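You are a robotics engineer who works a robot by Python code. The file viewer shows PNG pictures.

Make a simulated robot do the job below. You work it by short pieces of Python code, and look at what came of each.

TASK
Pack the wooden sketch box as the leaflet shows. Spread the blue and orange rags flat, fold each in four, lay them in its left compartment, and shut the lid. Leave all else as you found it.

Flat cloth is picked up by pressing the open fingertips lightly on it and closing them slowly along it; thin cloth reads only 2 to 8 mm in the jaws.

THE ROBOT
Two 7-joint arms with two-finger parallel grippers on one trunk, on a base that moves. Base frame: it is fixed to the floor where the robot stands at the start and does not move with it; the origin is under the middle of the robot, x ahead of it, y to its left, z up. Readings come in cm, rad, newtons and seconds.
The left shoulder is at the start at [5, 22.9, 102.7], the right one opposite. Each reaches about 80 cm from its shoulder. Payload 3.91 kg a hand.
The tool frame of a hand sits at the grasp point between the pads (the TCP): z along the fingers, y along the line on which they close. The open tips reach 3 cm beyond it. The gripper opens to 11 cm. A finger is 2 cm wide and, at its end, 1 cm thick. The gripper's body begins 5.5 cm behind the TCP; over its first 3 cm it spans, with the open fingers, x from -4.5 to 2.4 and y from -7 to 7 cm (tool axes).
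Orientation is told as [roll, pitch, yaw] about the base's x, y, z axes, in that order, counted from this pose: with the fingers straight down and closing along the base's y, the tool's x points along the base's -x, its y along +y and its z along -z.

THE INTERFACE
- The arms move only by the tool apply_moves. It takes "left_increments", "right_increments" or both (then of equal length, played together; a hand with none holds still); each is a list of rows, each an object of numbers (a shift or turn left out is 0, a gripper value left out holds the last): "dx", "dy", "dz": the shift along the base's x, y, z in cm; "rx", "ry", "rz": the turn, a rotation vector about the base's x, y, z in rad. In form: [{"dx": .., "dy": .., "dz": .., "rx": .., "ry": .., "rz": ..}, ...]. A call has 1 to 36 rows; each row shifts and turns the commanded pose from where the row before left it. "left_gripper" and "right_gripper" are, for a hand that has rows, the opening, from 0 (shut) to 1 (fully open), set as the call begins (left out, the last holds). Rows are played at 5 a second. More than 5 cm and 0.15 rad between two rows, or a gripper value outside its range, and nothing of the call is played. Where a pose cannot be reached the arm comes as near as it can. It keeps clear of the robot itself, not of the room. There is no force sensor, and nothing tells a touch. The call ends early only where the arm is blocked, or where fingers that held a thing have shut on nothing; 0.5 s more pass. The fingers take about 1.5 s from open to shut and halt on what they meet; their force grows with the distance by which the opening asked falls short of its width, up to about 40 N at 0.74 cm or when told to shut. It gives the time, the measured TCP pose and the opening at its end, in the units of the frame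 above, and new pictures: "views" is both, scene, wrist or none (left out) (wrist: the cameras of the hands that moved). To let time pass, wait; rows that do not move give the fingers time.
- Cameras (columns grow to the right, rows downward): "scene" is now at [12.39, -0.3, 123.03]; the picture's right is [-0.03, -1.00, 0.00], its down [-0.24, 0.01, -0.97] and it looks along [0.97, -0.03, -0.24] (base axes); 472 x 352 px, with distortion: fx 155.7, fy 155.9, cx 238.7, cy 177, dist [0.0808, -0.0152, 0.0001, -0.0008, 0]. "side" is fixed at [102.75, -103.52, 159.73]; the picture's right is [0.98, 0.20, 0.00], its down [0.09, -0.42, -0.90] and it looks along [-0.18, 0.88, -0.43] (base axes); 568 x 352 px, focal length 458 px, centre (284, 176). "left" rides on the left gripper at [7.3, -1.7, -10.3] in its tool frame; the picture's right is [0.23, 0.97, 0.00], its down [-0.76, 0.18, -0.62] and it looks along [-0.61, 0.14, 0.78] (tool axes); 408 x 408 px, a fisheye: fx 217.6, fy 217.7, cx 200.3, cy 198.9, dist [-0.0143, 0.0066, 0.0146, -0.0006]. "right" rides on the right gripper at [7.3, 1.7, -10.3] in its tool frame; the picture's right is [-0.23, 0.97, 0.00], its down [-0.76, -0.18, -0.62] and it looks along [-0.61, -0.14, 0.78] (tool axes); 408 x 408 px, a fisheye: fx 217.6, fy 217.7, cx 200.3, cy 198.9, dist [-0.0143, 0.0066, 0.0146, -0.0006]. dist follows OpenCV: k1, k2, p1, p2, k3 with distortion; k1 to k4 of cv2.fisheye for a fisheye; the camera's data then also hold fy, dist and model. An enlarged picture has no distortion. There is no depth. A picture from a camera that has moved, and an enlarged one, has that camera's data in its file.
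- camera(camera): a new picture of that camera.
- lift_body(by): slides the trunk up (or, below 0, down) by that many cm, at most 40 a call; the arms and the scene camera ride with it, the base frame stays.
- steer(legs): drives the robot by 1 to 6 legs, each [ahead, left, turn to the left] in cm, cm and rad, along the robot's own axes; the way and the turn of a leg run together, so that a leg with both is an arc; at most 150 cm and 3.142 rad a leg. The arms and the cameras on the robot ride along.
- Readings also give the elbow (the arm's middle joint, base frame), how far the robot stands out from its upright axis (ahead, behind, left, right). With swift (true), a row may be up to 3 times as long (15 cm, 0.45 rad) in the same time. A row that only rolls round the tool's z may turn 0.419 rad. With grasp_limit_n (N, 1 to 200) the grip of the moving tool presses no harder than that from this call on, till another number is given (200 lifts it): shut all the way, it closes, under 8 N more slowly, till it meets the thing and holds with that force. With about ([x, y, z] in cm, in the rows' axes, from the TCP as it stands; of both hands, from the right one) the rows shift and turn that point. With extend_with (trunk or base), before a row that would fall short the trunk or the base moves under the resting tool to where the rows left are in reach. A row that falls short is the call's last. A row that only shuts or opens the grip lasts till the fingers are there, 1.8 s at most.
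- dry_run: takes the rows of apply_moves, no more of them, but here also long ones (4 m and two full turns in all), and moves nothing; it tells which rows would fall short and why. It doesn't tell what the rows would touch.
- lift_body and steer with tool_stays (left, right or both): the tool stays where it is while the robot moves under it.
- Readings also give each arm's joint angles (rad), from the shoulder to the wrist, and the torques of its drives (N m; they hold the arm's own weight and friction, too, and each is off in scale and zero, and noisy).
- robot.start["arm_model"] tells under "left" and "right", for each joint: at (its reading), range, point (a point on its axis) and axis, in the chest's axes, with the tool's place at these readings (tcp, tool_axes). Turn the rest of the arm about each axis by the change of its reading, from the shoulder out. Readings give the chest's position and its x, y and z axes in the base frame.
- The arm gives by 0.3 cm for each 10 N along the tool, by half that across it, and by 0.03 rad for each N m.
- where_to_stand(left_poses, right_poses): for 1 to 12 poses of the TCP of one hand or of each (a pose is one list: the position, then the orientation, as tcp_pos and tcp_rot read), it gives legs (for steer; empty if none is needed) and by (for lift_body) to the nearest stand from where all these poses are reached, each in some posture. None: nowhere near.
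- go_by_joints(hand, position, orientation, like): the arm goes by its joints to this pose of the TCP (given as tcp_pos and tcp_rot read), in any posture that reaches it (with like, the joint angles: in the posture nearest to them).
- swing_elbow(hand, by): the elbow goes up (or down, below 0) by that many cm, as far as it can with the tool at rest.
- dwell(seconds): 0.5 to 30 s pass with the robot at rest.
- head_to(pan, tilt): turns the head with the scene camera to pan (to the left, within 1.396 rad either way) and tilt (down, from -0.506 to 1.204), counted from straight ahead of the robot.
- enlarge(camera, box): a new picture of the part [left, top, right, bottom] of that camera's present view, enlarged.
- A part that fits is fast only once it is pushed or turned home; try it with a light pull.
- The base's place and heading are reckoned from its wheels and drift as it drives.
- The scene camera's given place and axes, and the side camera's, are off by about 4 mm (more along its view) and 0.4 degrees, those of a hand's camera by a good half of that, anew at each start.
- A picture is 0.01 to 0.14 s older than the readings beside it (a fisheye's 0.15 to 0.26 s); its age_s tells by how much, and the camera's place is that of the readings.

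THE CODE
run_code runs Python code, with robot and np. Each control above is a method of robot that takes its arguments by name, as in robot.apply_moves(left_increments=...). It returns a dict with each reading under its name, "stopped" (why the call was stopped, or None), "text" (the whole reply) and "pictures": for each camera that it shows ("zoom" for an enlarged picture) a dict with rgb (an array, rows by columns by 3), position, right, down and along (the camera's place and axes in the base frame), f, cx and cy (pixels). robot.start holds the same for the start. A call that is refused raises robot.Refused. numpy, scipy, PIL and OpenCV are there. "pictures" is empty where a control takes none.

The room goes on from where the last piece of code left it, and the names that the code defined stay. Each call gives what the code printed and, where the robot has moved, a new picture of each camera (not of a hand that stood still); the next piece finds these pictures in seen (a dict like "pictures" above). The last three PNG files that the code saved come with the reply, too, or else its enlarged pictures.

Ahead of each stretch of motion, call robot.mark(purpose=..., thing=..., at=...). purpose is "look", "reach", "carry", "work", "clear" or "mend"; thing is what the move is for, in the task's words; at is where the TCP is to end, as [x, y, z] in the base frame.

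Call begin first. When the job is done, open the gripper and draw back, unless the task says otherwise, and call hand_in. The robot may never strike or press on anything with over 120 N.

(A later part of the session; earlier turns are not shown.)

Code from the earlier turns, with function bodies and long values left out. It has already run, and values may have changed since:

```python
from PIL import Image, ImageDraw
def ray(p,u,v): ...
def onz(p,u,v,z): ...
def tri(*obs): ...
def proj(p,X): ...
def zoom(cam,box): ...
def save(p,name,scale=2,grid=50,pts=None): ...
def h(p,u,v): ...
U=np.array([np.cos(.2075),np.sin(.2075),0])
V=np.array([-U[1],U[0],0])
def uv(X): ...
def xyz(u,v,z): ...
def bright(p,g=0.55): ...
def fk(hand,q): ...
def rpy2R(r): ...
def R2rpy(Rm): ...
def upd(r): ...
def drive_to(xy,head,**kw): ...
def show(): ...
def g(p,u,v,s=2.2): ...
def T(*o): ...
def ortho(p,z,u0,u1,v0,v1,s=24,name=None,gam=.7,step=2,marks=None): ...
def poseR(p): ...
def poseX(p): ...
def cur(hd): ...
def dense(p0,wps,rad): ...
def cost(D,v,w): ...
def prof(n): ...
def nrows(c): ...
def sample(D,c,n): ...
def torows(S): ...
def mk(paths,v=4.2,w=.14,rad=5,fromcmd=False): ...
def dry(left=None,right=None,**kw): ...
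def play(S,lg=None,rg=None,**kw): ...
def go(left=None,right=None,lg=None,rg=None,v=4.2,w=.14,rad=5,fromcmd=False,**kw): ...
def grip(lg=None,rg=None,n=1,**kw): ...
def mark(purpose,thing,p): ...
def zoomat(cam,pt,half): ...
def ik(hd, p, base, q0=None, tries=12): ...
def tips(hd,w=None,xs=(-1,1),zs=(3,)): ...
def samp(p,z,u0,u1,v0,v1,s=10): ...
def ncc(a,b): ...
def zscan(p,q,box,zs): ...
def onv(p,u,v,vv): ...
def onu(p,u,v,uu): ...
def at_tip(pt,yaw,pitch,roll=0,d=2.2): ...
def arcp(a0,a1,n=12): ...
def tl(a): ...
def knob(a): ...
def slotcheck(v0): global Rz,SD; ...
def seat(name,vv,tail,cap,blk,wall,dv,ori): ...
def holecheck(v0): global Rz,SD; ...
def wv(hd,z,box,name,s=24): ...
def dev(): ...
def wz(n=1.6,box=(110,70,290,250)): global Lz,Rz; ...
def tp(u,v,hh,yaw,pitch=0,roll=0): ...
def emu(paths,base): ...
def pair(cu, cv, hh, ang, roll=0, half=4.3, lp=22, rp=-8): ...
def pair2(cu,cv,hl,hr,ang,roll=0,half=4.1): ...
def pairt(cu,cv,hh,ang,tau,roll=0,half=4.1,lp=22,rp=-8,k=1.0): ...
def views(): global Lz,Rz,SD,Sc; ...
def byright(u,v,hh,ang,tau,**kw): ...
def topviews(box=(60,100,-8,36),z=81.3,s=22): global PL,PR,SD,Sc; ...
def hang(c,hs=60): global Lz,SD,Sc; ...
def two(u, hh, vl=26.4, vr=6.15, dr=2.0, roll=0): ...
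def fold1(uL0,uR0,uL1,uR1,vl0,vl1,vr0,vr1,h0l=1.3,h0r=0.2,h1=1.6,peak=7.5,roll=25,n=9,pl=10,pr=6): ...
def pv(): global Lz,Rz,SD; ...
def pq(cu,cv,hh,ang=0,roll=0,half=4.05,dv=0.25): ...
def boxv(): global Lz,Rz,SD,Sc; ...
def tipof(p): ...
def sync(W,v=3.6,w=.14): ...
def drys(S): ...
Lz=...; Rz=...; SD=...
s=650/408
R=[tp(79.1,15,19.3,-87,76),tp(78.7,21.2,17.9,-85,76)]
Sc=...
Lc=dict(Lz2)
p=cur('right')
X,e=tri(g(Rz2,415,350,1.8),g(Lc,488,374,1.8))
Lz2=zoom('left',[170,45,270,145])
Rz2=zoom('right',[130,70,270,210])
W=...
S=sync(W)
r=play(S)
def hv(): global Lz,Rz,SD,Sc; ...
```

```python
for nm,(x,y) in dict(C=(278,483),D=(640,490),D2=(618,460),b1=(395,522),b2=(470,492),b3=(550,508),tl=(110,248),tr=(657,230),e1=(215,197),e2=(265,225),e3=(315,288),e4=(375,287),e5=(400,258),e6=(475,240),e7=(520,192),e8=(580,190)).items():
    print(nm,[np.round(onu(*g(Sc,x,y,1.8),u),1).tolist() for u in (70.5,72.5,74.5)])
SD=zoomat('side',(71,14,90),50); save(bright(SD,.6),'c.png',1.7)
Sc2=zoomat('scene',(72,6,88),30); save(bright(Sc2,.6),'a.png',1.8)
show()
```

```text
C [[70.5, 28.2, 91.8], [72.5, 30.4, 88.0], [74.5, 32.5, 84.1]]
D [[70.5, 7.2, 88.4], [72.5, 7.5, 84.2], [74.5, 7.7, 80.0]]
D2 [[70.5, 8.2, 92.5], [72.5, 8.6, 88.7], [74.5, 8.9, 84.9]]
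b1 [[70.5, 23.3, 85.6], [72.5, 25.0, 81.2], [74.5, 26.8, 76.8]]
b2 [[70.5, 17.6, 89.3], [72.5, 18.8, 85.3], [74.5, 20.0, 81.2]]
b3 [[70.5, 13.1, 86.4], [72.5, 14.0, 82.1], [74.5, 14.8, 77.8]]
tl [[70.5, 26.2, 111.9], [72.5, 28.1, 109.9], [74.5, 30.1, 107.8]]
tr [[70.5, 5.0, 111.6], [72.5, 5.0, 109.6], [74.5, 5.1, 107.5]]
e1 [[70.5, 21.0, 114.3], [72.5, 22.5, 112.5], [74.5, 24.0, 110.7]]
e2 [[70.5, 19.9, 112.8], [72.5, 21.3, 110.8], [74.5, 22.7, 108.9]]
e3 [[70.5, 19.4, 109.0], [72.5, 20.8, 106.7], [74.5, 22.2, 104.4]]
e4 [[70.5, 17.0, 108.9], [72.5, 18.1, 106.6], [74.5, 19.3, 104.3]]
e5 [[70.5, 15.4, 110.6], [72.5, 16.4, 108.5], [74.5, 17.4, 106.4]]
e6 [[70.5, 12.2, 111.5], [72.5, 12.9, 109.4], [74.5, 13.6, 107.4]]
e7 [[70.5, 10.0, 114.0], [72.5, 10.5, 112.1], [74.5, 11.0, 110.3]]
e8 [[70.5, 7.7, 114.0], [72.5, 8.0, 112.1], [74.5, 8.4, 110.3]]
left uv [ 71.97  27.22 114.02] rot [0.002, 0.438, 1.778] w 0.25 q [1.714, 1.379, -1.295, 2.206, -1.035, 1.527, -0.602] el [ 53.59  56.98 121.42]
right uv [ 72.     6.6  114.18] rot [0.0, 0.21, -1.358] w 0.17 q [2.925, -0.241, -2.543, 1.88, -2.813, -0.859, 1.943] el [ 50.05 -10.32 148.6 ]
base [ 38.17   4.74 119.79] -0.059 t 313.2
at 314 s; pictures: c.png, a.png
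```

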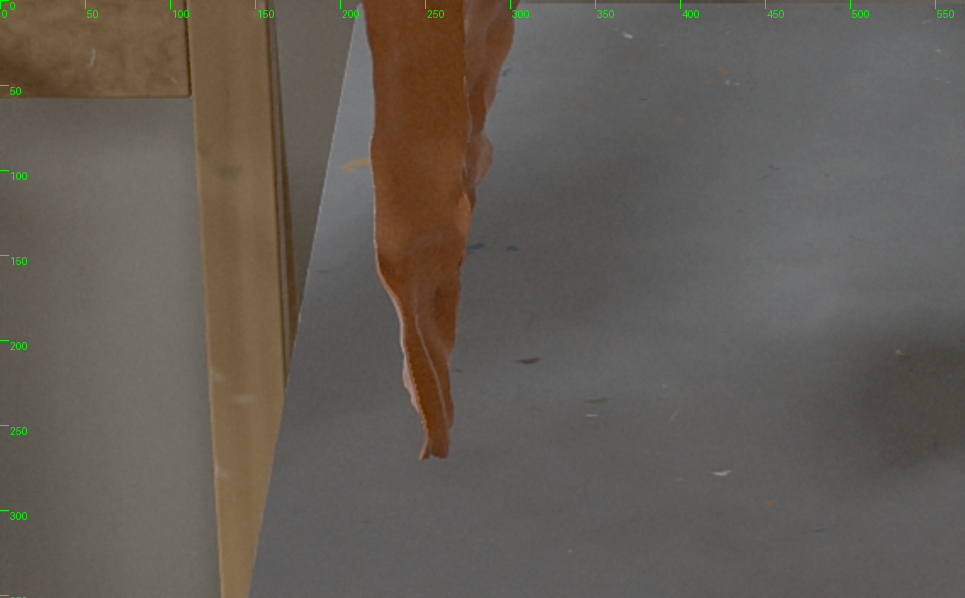

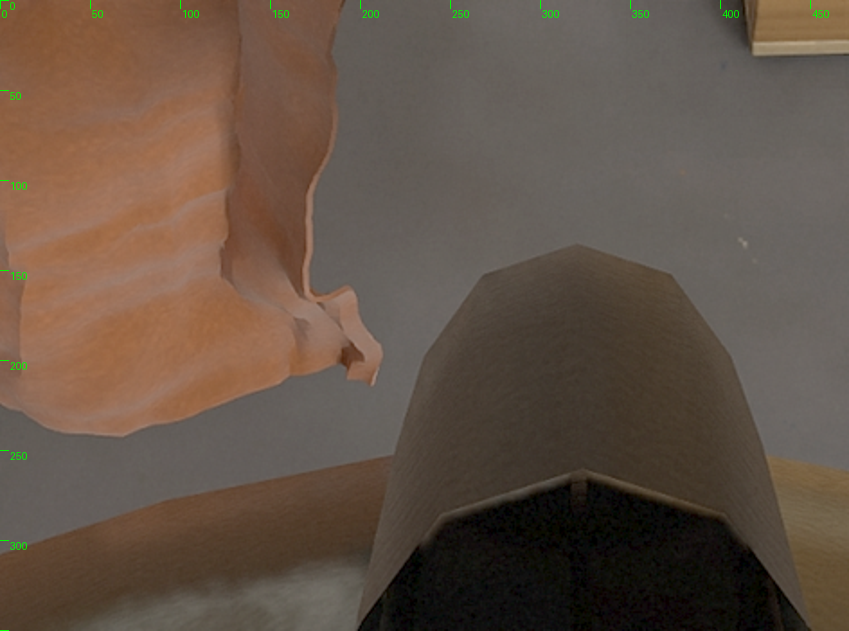

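```python
def tw(u,hh,vl=25.5,vr=4.3,pl=25,pr=4,rl=0,dh=0.0): return tp(u,vl,hh,90,pl,rl),tp(u,vr,hh+dh,-90,pr,-rl)
W=[tw(69,29,pr=4),tw(67.6,25.6,dh=.6),tw(70.6,21.6,dh=.6),tw(82,10.8,dh=.6,pl=22),tw(88.3,4.4,dh=.4,pl=18),tw(91.8,1.6,pl=15)]
S=sync(W,v=3.0); ok=drys(S)
print(np.round(S['right'][:,:3],1).tolist())
```

```text
16 rows right hand would fall short: row 1, 2, 3, 5, 6, 7, 8, 9, 10, 11, 12, 13, 14, 15, 16 (row 1: the arm would meet the robot's body; short by 1.3 cm and 0.052 rad; another posture of the arm reaches the last pose; with extend_with the robot looks for a place from which the rows are in reach)
dist [18.7, 19.7, 21.2, 21.2, 21.2, 21.2, 21.2, 21.2, 21.2, 21.2, 21.2, 21.2, 21.2, 21.2, 21.2, 21.2, 21.2]
[[72.0, 6.6, 114.2], [71.0, 5.6, 113.8], [69.1, 4.1, 112.4], [67.8, 4.1, 110.4], [68.3, 4.1, 107.9], [70.3, 4.1, 105.9], [72.2, 4.1, 103.7], [74.3, 4.1, 101.7], [76.4, 4.1, 99.8], [78.5, 4.1, 97.9], [80.6, 4.1, 96.0], [82.7, 4.1, 94.0], [84.7, 4.1, 91.9], [86.6, 4.1, 89.8], [88.6, 4.1, 87.8], [90.7, 4.1, 85.8], [91.8, 4.1, 84.9]]
at 314 s; pictures: scene, side
```

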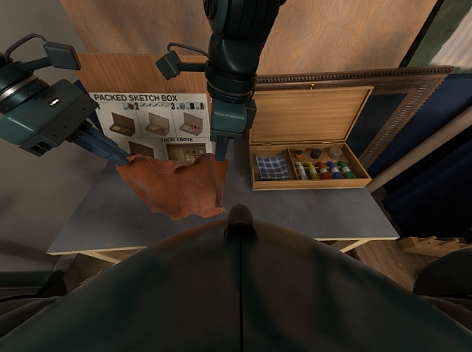

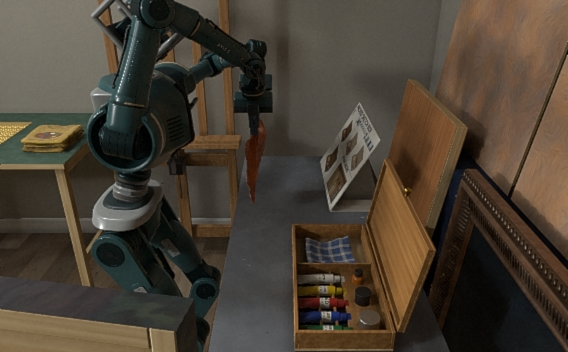

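```python
def dq(S):
    a={}
    for hd,s in S.items():
        if len(s)>37: s=s[np.linspace(0,len(s)-1,37).round().astype(int)]
        a[hd+'_increments']=torows(s)
    r=robot.dry_run(**a); return r['text'][:210]
def drape(pr,rr,pre,rre,u0=67.6,vl=26.5,vr=5.3):
    W=[]
    for k,(u,hh,dh,pl) in enumerate([(u0+1.4,29,0,25),(u0,25.6,.6,25),(u0+3,21.6,.6,25),(u0+14.4,10.8,.6,22),(u0+20.7,4.4,.4,18),(u0+24.2,1.6,0,15)]):
        f=np.clip((k-1)/4,0,1)
        W.append((tp(u,vl,hh,90,pl,0),tp(u,vr,hh+dh,-90,pr+(pre-pr)*f,rr+(rre-rr)*f)))
    return W
for a in [(20,0,20,0),(30,0,30,0),(40,0,30,0),(20,-15,20,-15),(20,15,20,15),(30,20,25,20),(30,-20,25,-20)]:
    print(a,dq(sync(drape(*a),v=3)))
```

```text
(20, 0, 20, 0) right hand would fall short: row 6, 7, 8, 9, 10, 11, 12, 13, 14, 15, 16 (row 6: joint 3, 5 at its end (1 is at the shoulder); short by 0.6 cm and 0.0 rad; another posture of the arm reaches the last pose; with 
(30, 0, 30, 0) right hand would fall short: row 8, 9, 10, 11, 12, 13, 14, 15, 16, 17 (row 8: joint 3, 5 at its end (1 is at the shoulder); short by 1.5 cm and 0.0 rad; another posture of the arm reaches the last pose; with ex
(40, 0, 30, 0) right hand would fall short: row 11, 12, 13, 14, 15, 16, 17, 18 (row 11: joint 3, 5 at its end (1 is at the shoulder); short by 2.0 cm and 0.017 rad; another posture of the arm reaches the last pose; with exten
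(20, -15, 20, -15) right hand would fall short: row 6, 7, 8, 9, 10, 11, 12, 13, 14, 15, 16, 17 (row 6: joint 3, 5 at its end (1 is at the shoulder); short by 1.9 cm and 0.0 rad; another posture of the arm reaches the last pose; w
(20, 15, 20, 15) right hand would fall short: row 2, 3, 8, 9, 10, 11, 12, 13, 14, 15, 16, 17 (row 2: joint 1, 5 at its end (1 is at the shoulder); short by 1.4 cm and 0.105 rad; another posture of the arm reaches the last pose;
(30, 20, 25, 20) right hand would fall short: row 3 (row 3: joint 1, 5 at its end (1 is at the shoulder); short by 0.7 cm and 0.07 rad; another posture of the arm reaches the last pose; with extend_with the robot looks for a pl
(30, -20, 25, -20) right hand would fall short: row 7, 8, 9, 10, 11, 12, 13, 14, 15, 16, 17, 18 (row 7: joint 3, 5 at its end (1 is at the shoulder); short by 0.9 cm and 0.0 rad; the last pose is in reach with the trunk moved by
at 314 s; pictures: scene, side
```

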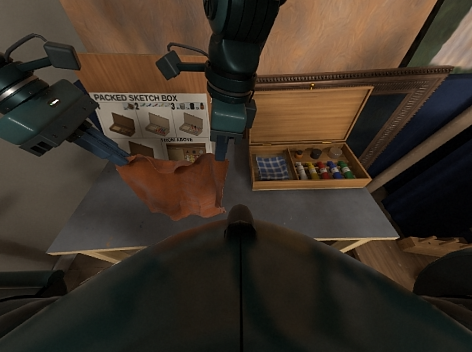

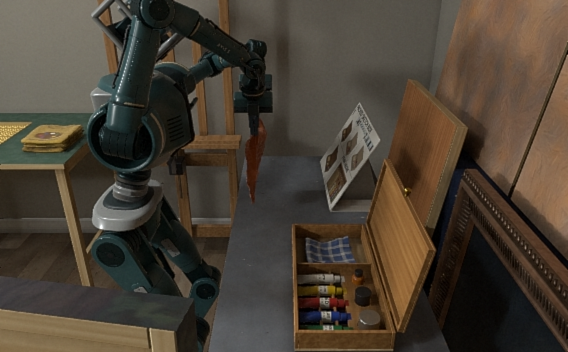

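```python
def drape2(ori,u0=67.8,vl=26.0,vr=4.8):
    W=[]
    for (u,hh,dh,pl),(pr,rr) in zip([(u0+1.4,29,0,25),(u0,25.6,.6,25),(u0+3,21.6,.6,25),(u0+9,15.8,.6,24),(u0+14.4,10.8,.6,22),(u0+20.7,4.4,.4,18),(u0+24.2,1.6,0,15)],ori):
        W.append((tp(u,vl,hh,90,pl,0),tp(u,vr,hh+dh,-90,pr,rr)))
    return W
import itertools
for p1,r1,p2,r2 in [(30,5,35,25),(32,10,40,30),(35,10,45,25),(35,10,45,35),(30,10,30,35),(30,10,25,40),(40,10,50,20),(30,10,35,40)]:
    ori=[(p1-6,0),(p1,r1/2),((p1+p2)/2,(r1+r2)/2),(p2,r2),(p2*.85,r2*.7),(p2*.5,r2*.25),(10,0)]
    print((p1,r1,p2,r2),dq(sync(drape2(ori),v=3)))
```

```text
(30, 5, 35, 25) every row is in reach
(32, 10, 40, 30) every row is in reach
(35, 10, 45, 25) every row is in reach
(35, 10, 45, 35) every row is in reach
(30, 10, 30, 35) every row is in reach
(30, 10, 25, 40) every row is in reach
(40, 10, 50, 20) right hand would fall short: row 14, 15, 16, 17 (row 14: joint 3, 5 at its end (1 is at the shoulder); short by 3.1 cm and 0.14 rad; another posture of the arm reaches the last pose; with extend_with the robot 
(30, 10, 35, 40) every row is in reach
at 314 s; pictures: scene, side
```

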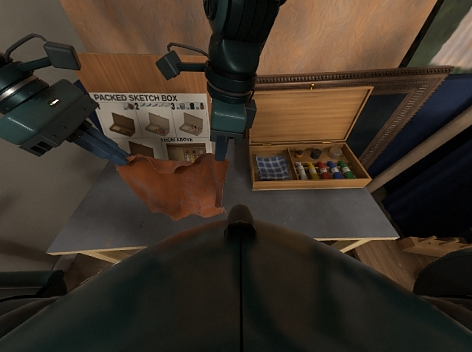

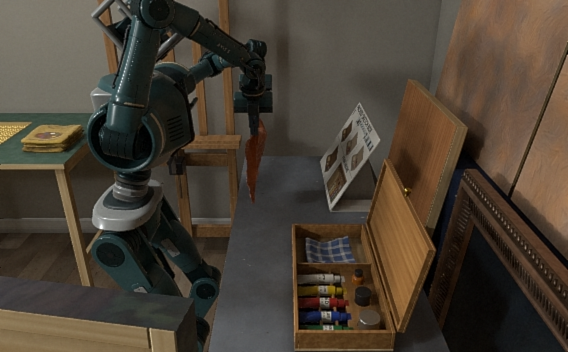

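```python
p1,r1,p2,r2=29,8,35,32
ori=[(p1-6,0),(p1,r1/2),((p1+p2)/2,(r1+r2)/2),(p2,r2),(p2*.85,r2*.7),(p2*.45,r2*.25),(5,0)]
W=drape2(ori); S=sync(W,v=2.7,w=.12); ok=drys(S)
if ok:
    mark('work','orange rag, spread flat',W[-1][1])
    r=play(S)
    dev(); show()
    topviews((62,100,-6,36),z=80.6)
```

```text
18 rows every row is in reach
dist [18.7, 19.6, 21.1, 21.2, 21.2, 21.2, 21.2, 21.2, 21.2, 21.2, 21.2, 21.2, 21.2, 21.2, 21.2, 21.2, 21.2, 21.2, 21.2]
left [92.0, 26.75, 84.81, 90.21, 15.18, 0.4] cmd [92.0, 26.78, 84.8] w 0.25 tq [13.13, 1.5, 5.27, 0.37, -0.12, -0.32, 0.09]
right [91.9, 4.59, 84.91, -90.21, 5.1, 0.11] cmd [92.0, 4.54, 84.89] w 0.17 tq [15.23, -0.25, 3.95, -1.96, -0.07, -0.16, 0.0]
left uv [92.   26.75 84.81] rot [0.007, 0.265, 1.782] w 0.25 q [1.293, 0.775, -1.674, 1.299, -1.44, 1.096, -1.054] el [ 67.91  46.3  113.29]
right uv [91.9   4.59 84.91] rot [0.002, 0.089, -1.367] w 0.17 q [1.503, -0.08, -2.136, 0.873, -1.175, 1.038, -0.764] el [ 72.26 -15.94 116.8 ]
base [ 38.17   4.74 119.92] -0.059 t 318.4
at 318 s; pictures: scene, right, left, side, c.png, a.png, b.png
```

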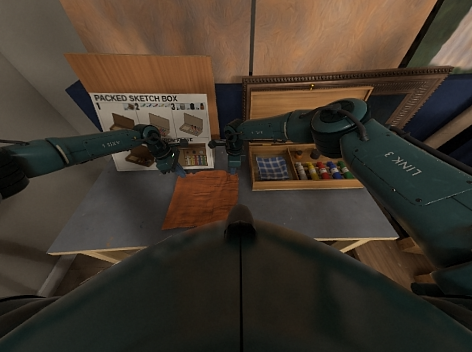

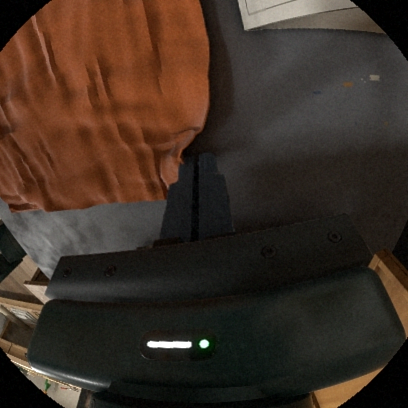

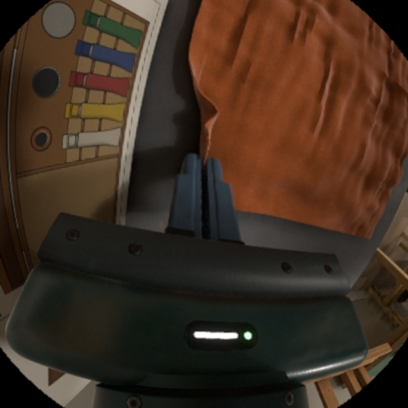

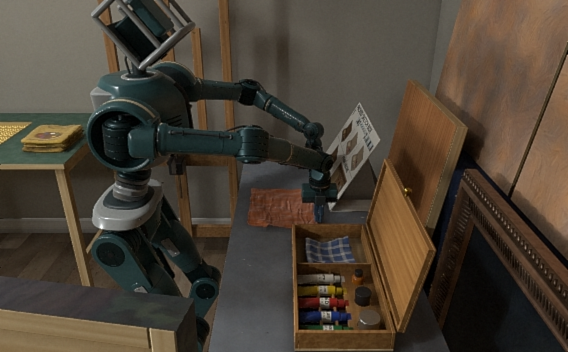

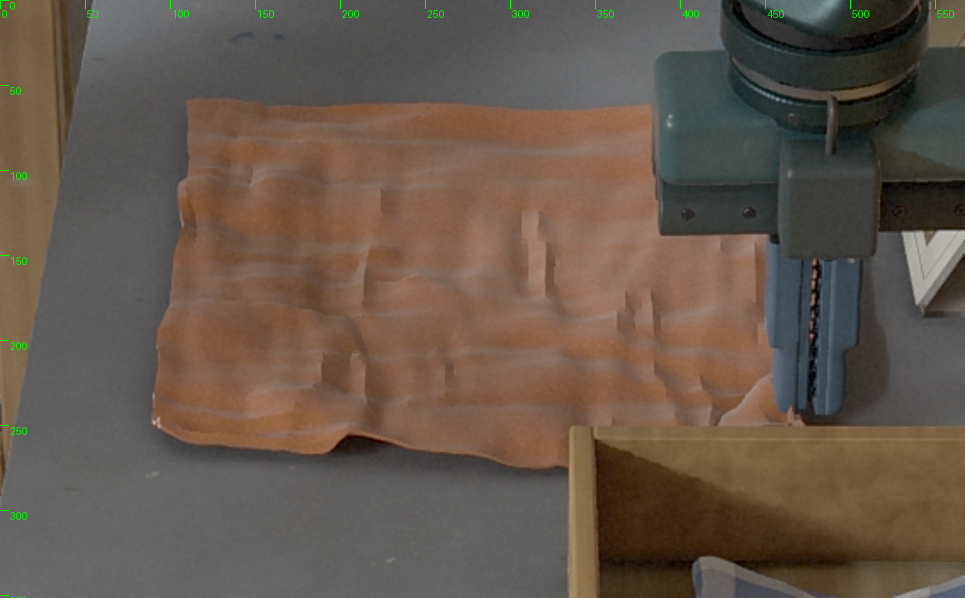

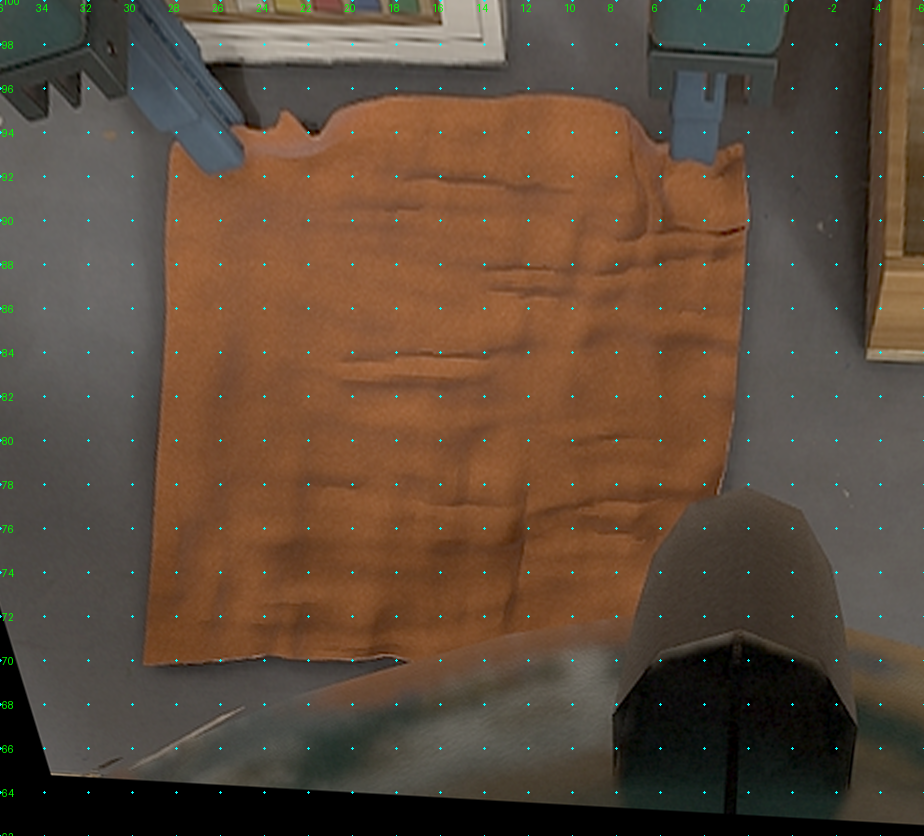

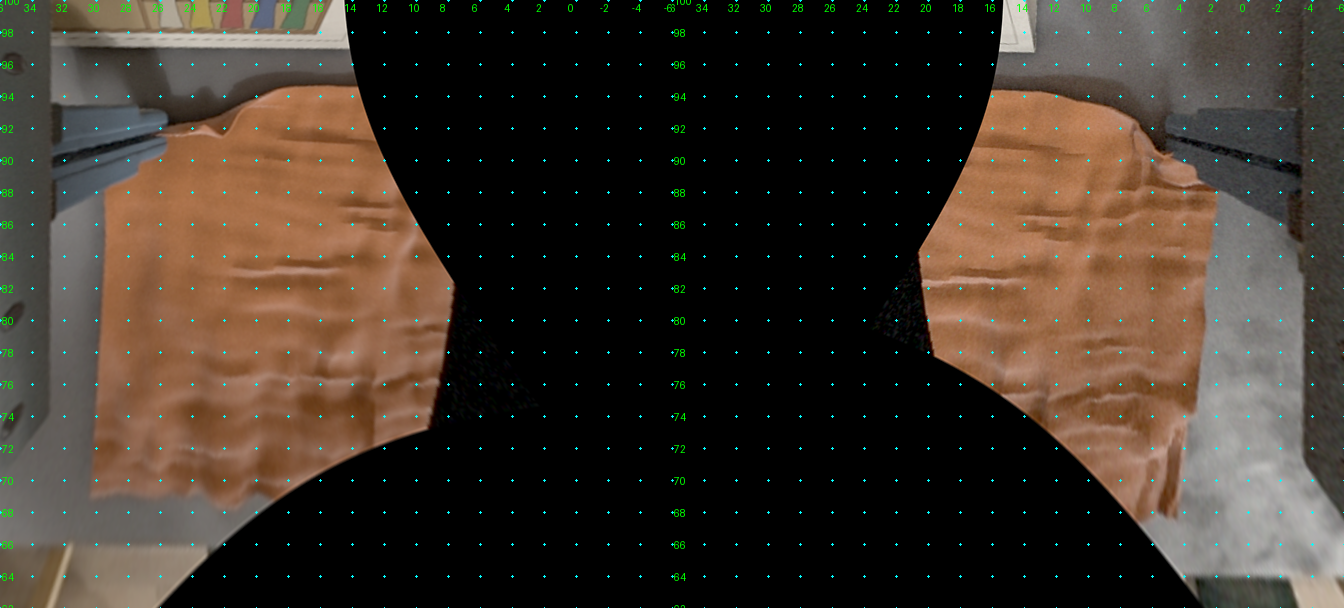

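```python
mark('clear','orange rag',tp(93.3,3.8,3.6,-90,5))
grip(lg=3.8,rg=3.8)
r=go([tp(93.0,26.4,2.0,90,12),tp(93.4,27.0,3.8,90,8)],[tp(93.0,4.4,2.0,-90,5),tp(93.4,3.8,3.8,-90,5)],v=1.6,rad=.8)
dev()
topviews((62,100,-6,36),z=80.6)
```

```text
widths 3.85 3.77
left [93.41, 27.41, 87.08, 89.93, 7.68, 0.52] cmd [93.4, 27.42, 87.07] w 3.85 tq [13.67, 0.32, 5.11, -0.49, -0.14, -0.07, 0.13]
right [93.36, 3.46, 87.07, -90.21, 5.21, 0.11] cmd [93.4, 3.54, 87.09] w 3.77 tq [15.64, 0.03, 4.0, -2.02, 0.07, -0.08, -0.06]
at 320 s; pictures: scene, right, left, side, c.png, a.png, b.png
```

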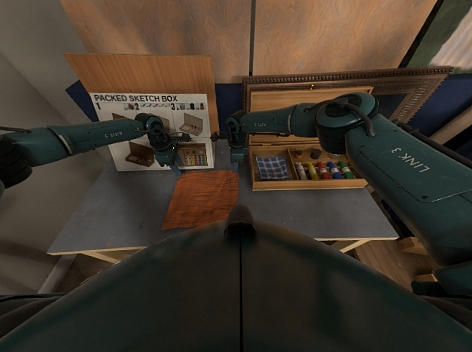

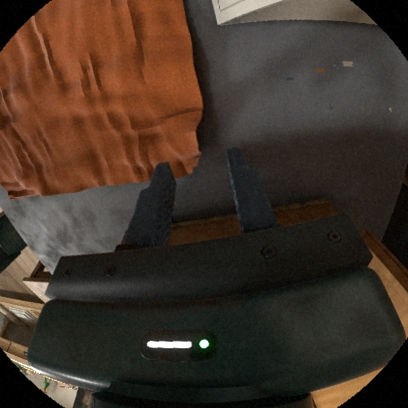

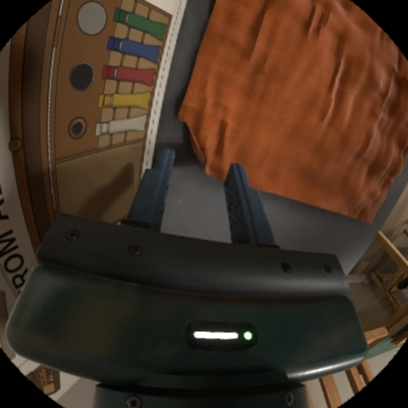

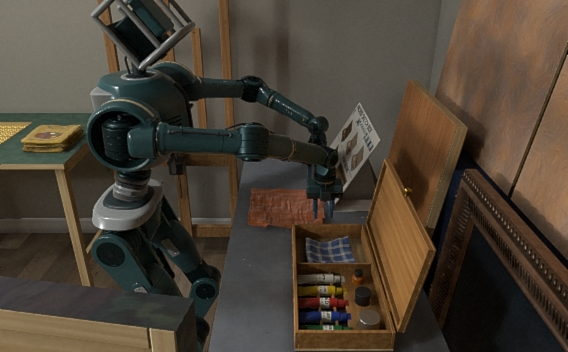

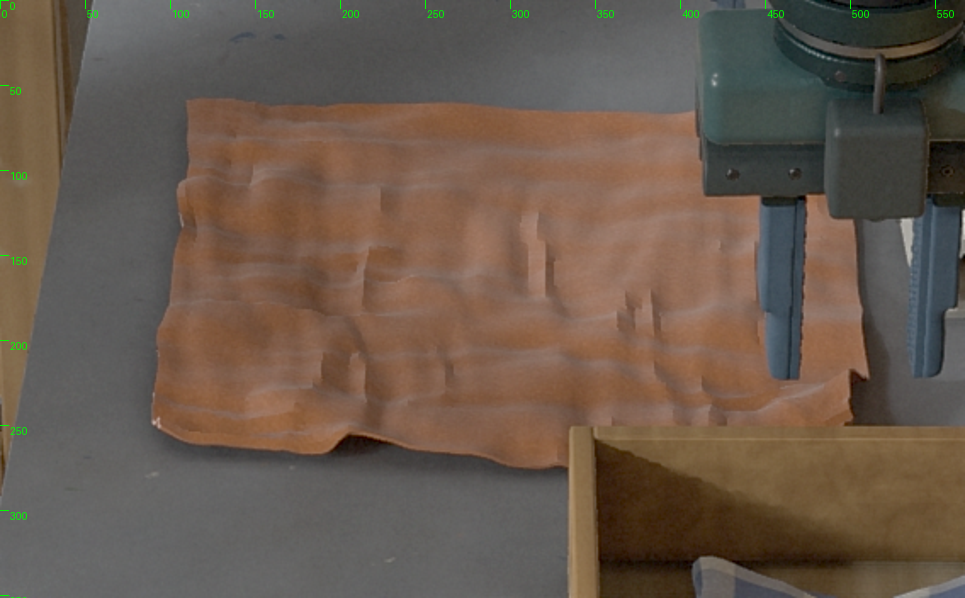

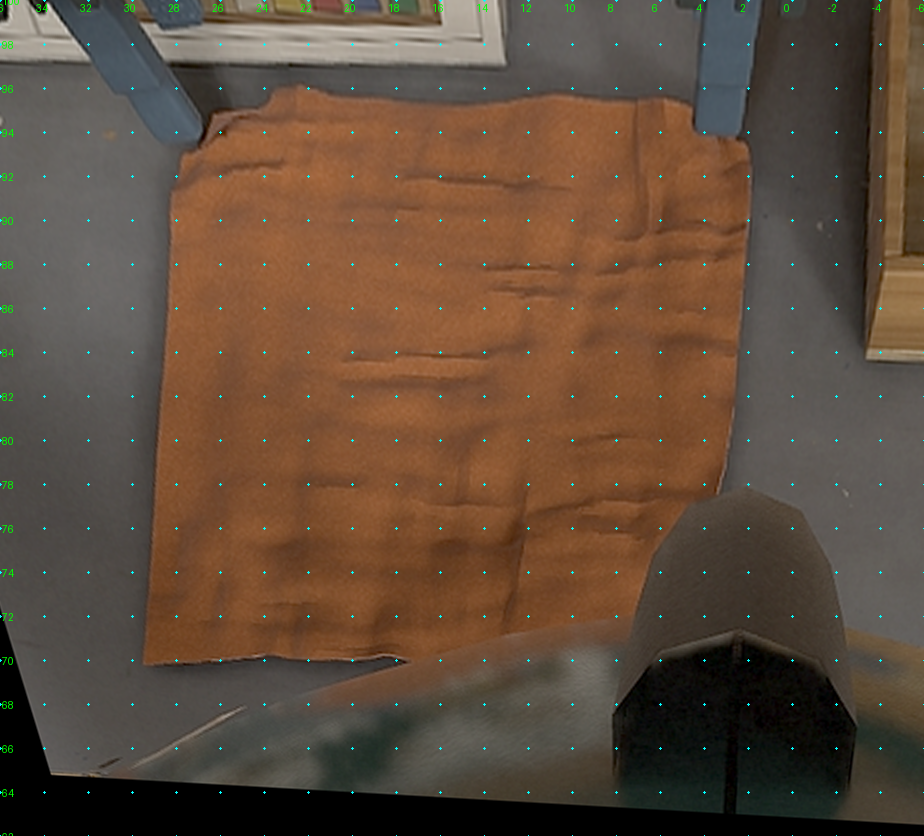

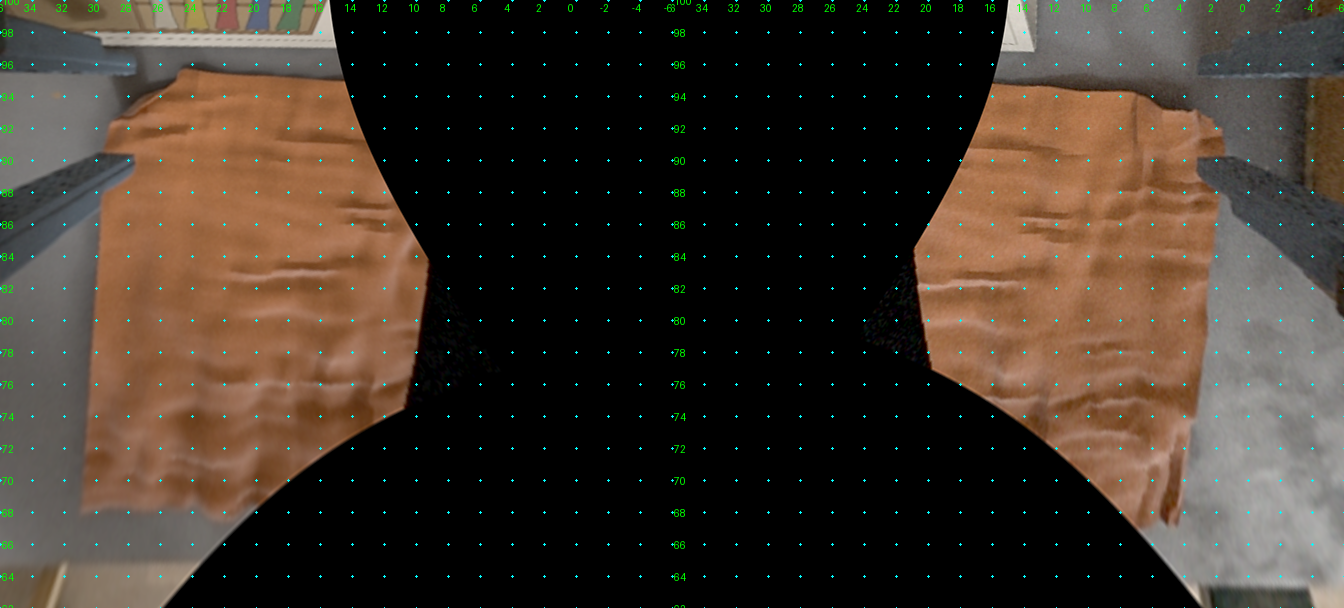

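```python
Lz2=zoom('left',[150,85,270,205]); save(bright(Lz2,.5),'a.png',1.9)
Rz2=zoom('right',[130,85,250,205]); save(bright(Rz2,.5),'b.png',1.9)
Sc=zoomat('scene',(93,25,81),17); save(bright(Sc,.6),'c.png',1.9)
```

```text
at 320 s; pictures: a.png, b.png, c.png
```

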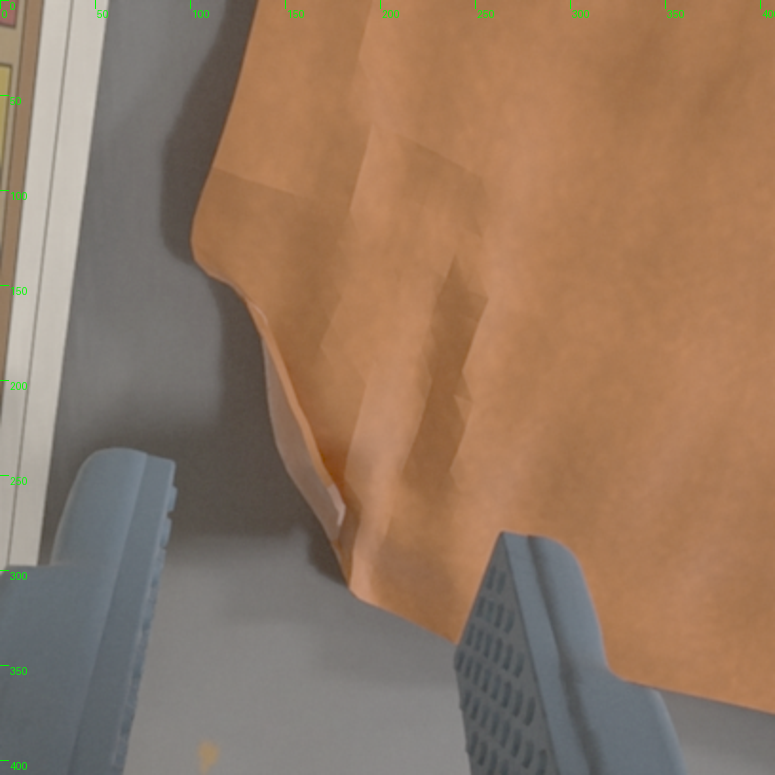

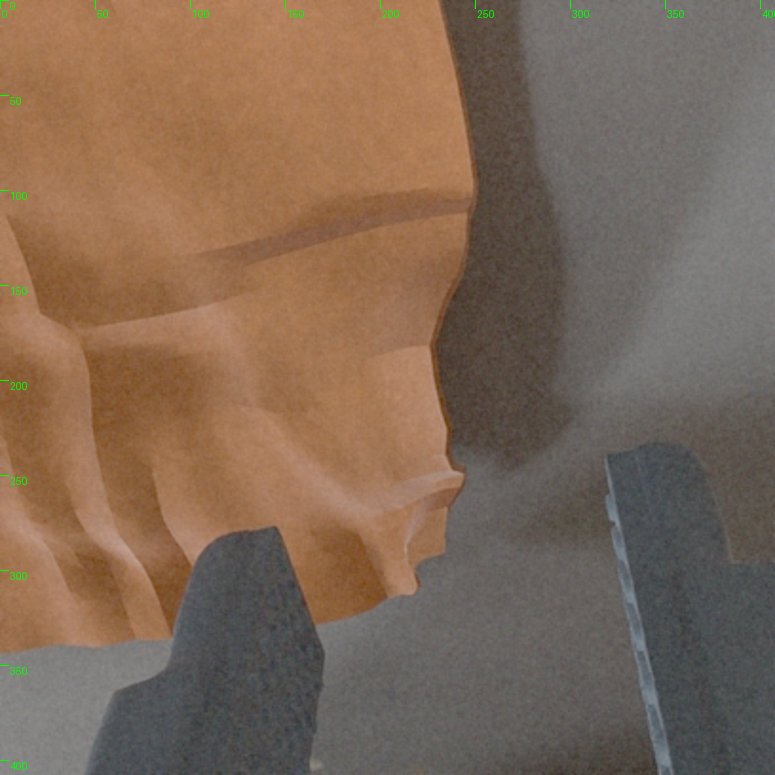

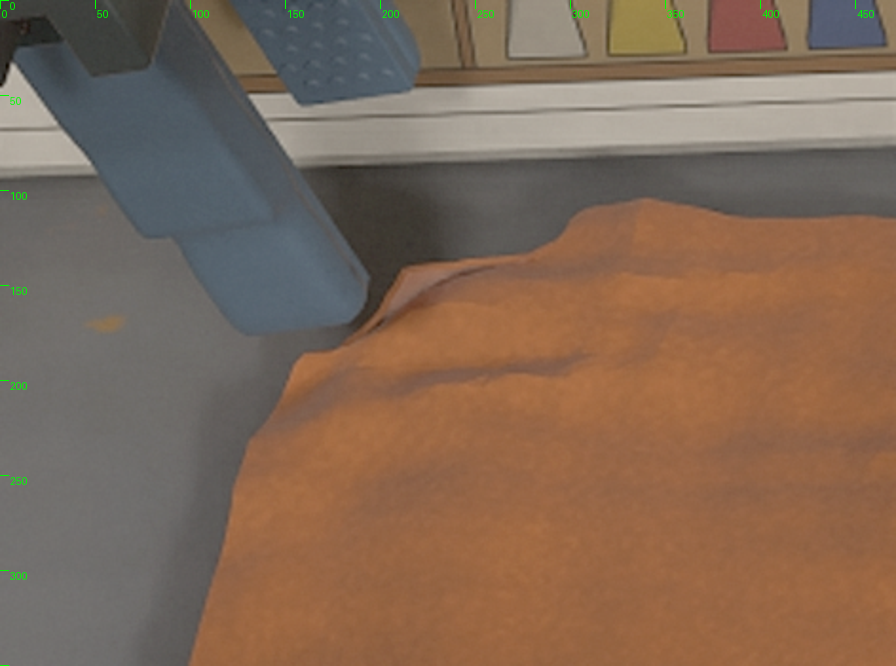

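```python
PLp=tp(93.2,27.2,-0.1,90,6); PRp=tp(92.4,3.4,-0.15,-90,5)
mark('reach','orange rag, far corners',PRp)
r=go([tp(93.2,27.2,2.2,90,6),PLp],[tp(92.4,3.4,2.2,-90,5),PRp],lg=3.5,rg=3.5,v=2.0,rad=.8)
dev()
dl=cur('left')[2]-PLp[2]; dr=cur('right')[2]-PRp[2]; print(dl,dr)
Lz2=zoom('left',[140,85,260,205]); Rz2=zoom('right',[140,85,260,205])
im=np.hstack([bright(Lz2,.5)['rgb'],bright(Rz2,.5)['rgb']]); Image.fromarray(im).resize((1300,650),Image.BICUBIC).save('a.png')
if dl>.08 and dr>.1:
    grip(lg=0,rg=0,grasp_limit_n=7.5); grip(lg=0,rg=0,grasp_limit_n=200)
    Lz2=zoom('left',[140,85,260,205]); Rz2=zoom('right',[140,85,260,205])
    im=np.hstack([bright(Lz2,.5)['rgb'],bright(Rz2,.5)['rgb']]); Image.fromarray(im).resize((1300,650),Image.BICUBIC).save('b.png')
    Sc=zoomat('scene',(81,15,81),62); ortho(Sc,80.6,62,100,-6,36,s=22,name='c.png',gam=.65)
```

```text
left [93.26, 27.57, 83.37, 89.81, 6.3, -0.11] cmd [93.2, 27.51, 83.18] w 3.55 tq [12.13, -0.01, 4.06, 0.0, -0.06, -0.15, 0.1]
right [92.38, 3.18, 83.38, -89.75, 4.7, 0.11] cmd [92.4, 3.14, 83.14] w 3.5 tq [13.02, -0.7, 3.27, -1.77, -0.1, -0.23, -0.05]
0.18643431389517673 0.24141590572476446
widths 0.35 0.25
widths 0.35 0.25
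at 324 s; pictures: scene, right, left, side, a.png, b.png, c.png
```

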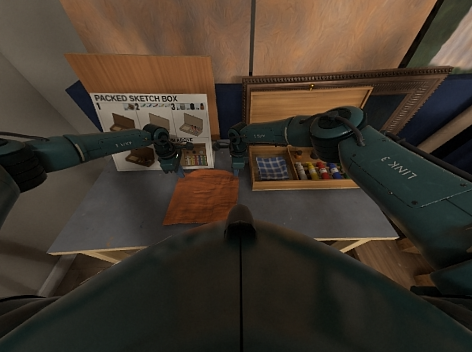

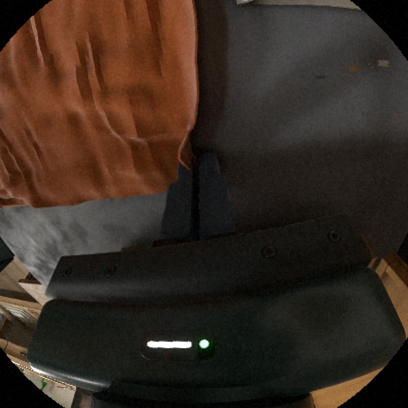

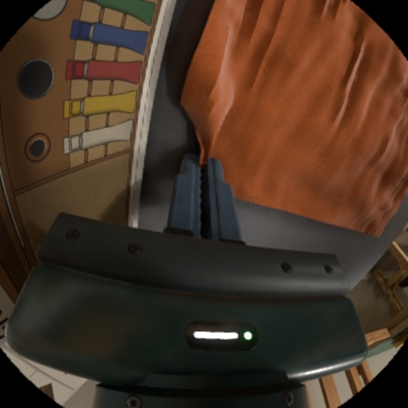

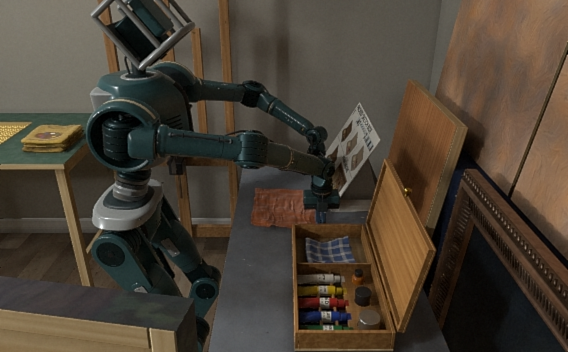

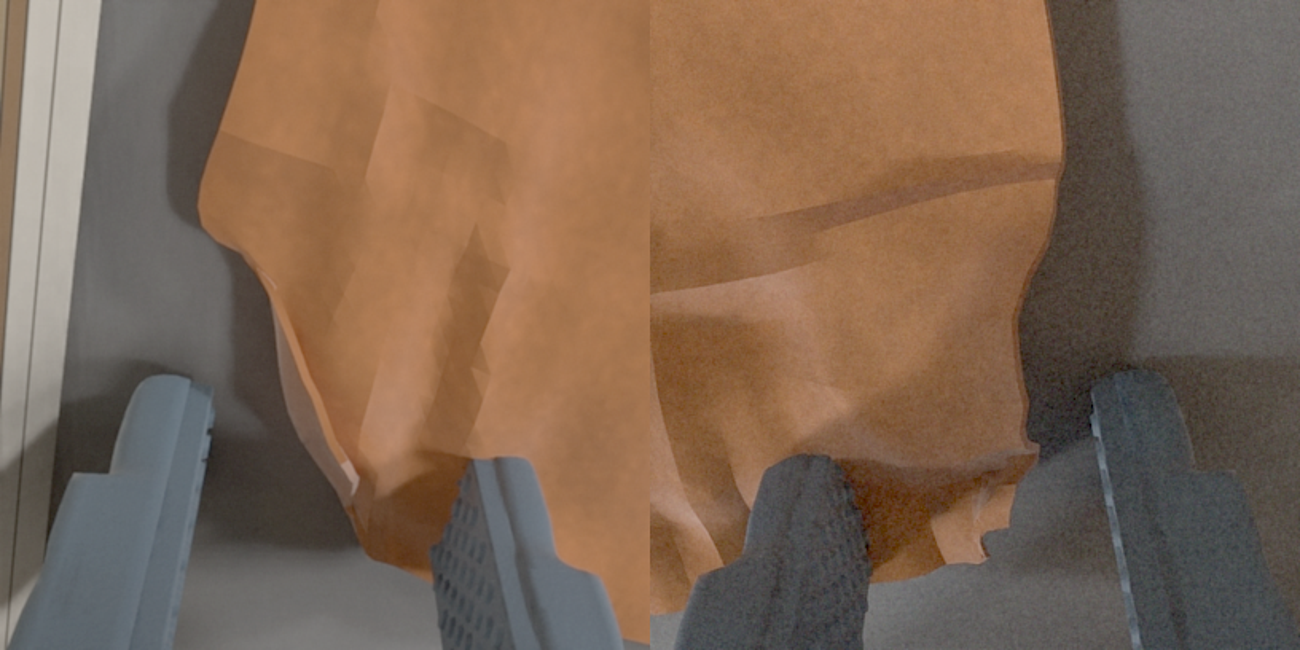

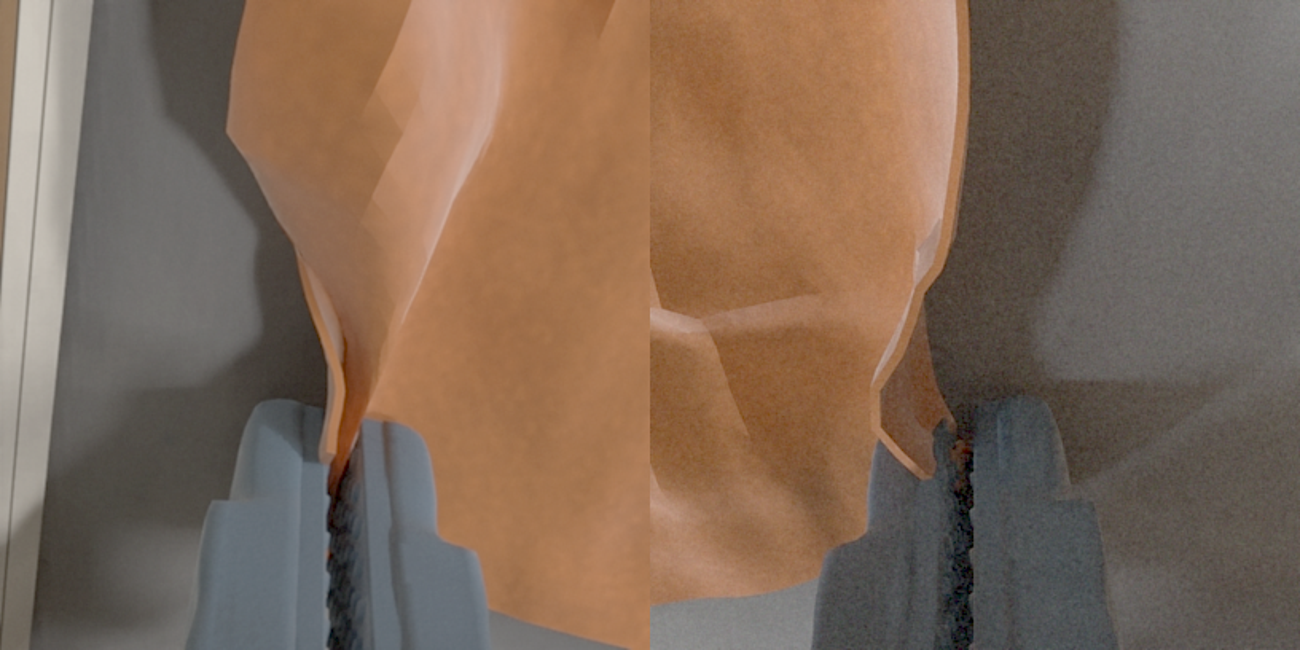

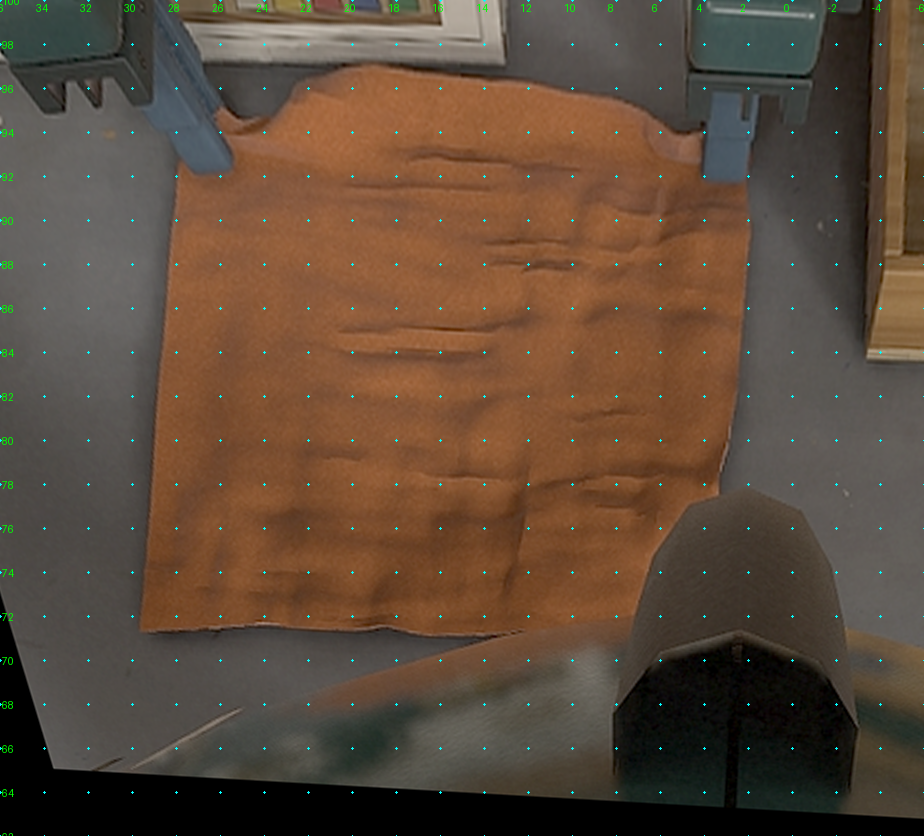

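```python
FL_,FR_=fold1(93.2,92.4,75.8,73.8,27.2,28.9,3.4,5.1,h0l=.2,h0r=.2,h1=2.0,peak=7.3,pl=6,pr=5)
S=sync(list(zip(FL_,FR_)),v=2.3); ok=drys(S)
if ok:
    mark('work','orange rag, first fold',FR_[-1])
    r=play(S)
    dev()
    topviews((64,92,-4,36),z=80.8)
```

```text
12 rows every row is in reach
dist [23.7, 23.8, 23.8, 23.8, 23.8, 23.8, 23.8, 23.9, 23.9, 23.9, 23.9, 23.9, 23.9]
left [74.55, 29.25, 84.86, 90.1, 5.9, -24.87] cmd [74.53, 29.18, 85.0] w 0.3 tq [6.26, 2.59, 3.92, 2.07, -0.45, -0.34, 0.07]
right [72.45, 4.9, 84.84, -90.15, 5.1, 24.98] cmd [72.53, 4.86, 85.01] w 0.2 tq [11.08, 0.94, 4.45, 0.46, -0.34, 0.15, -0.03]
at 327 s; pictures: scene, right, left, side, c.png, a.png, b.png
```

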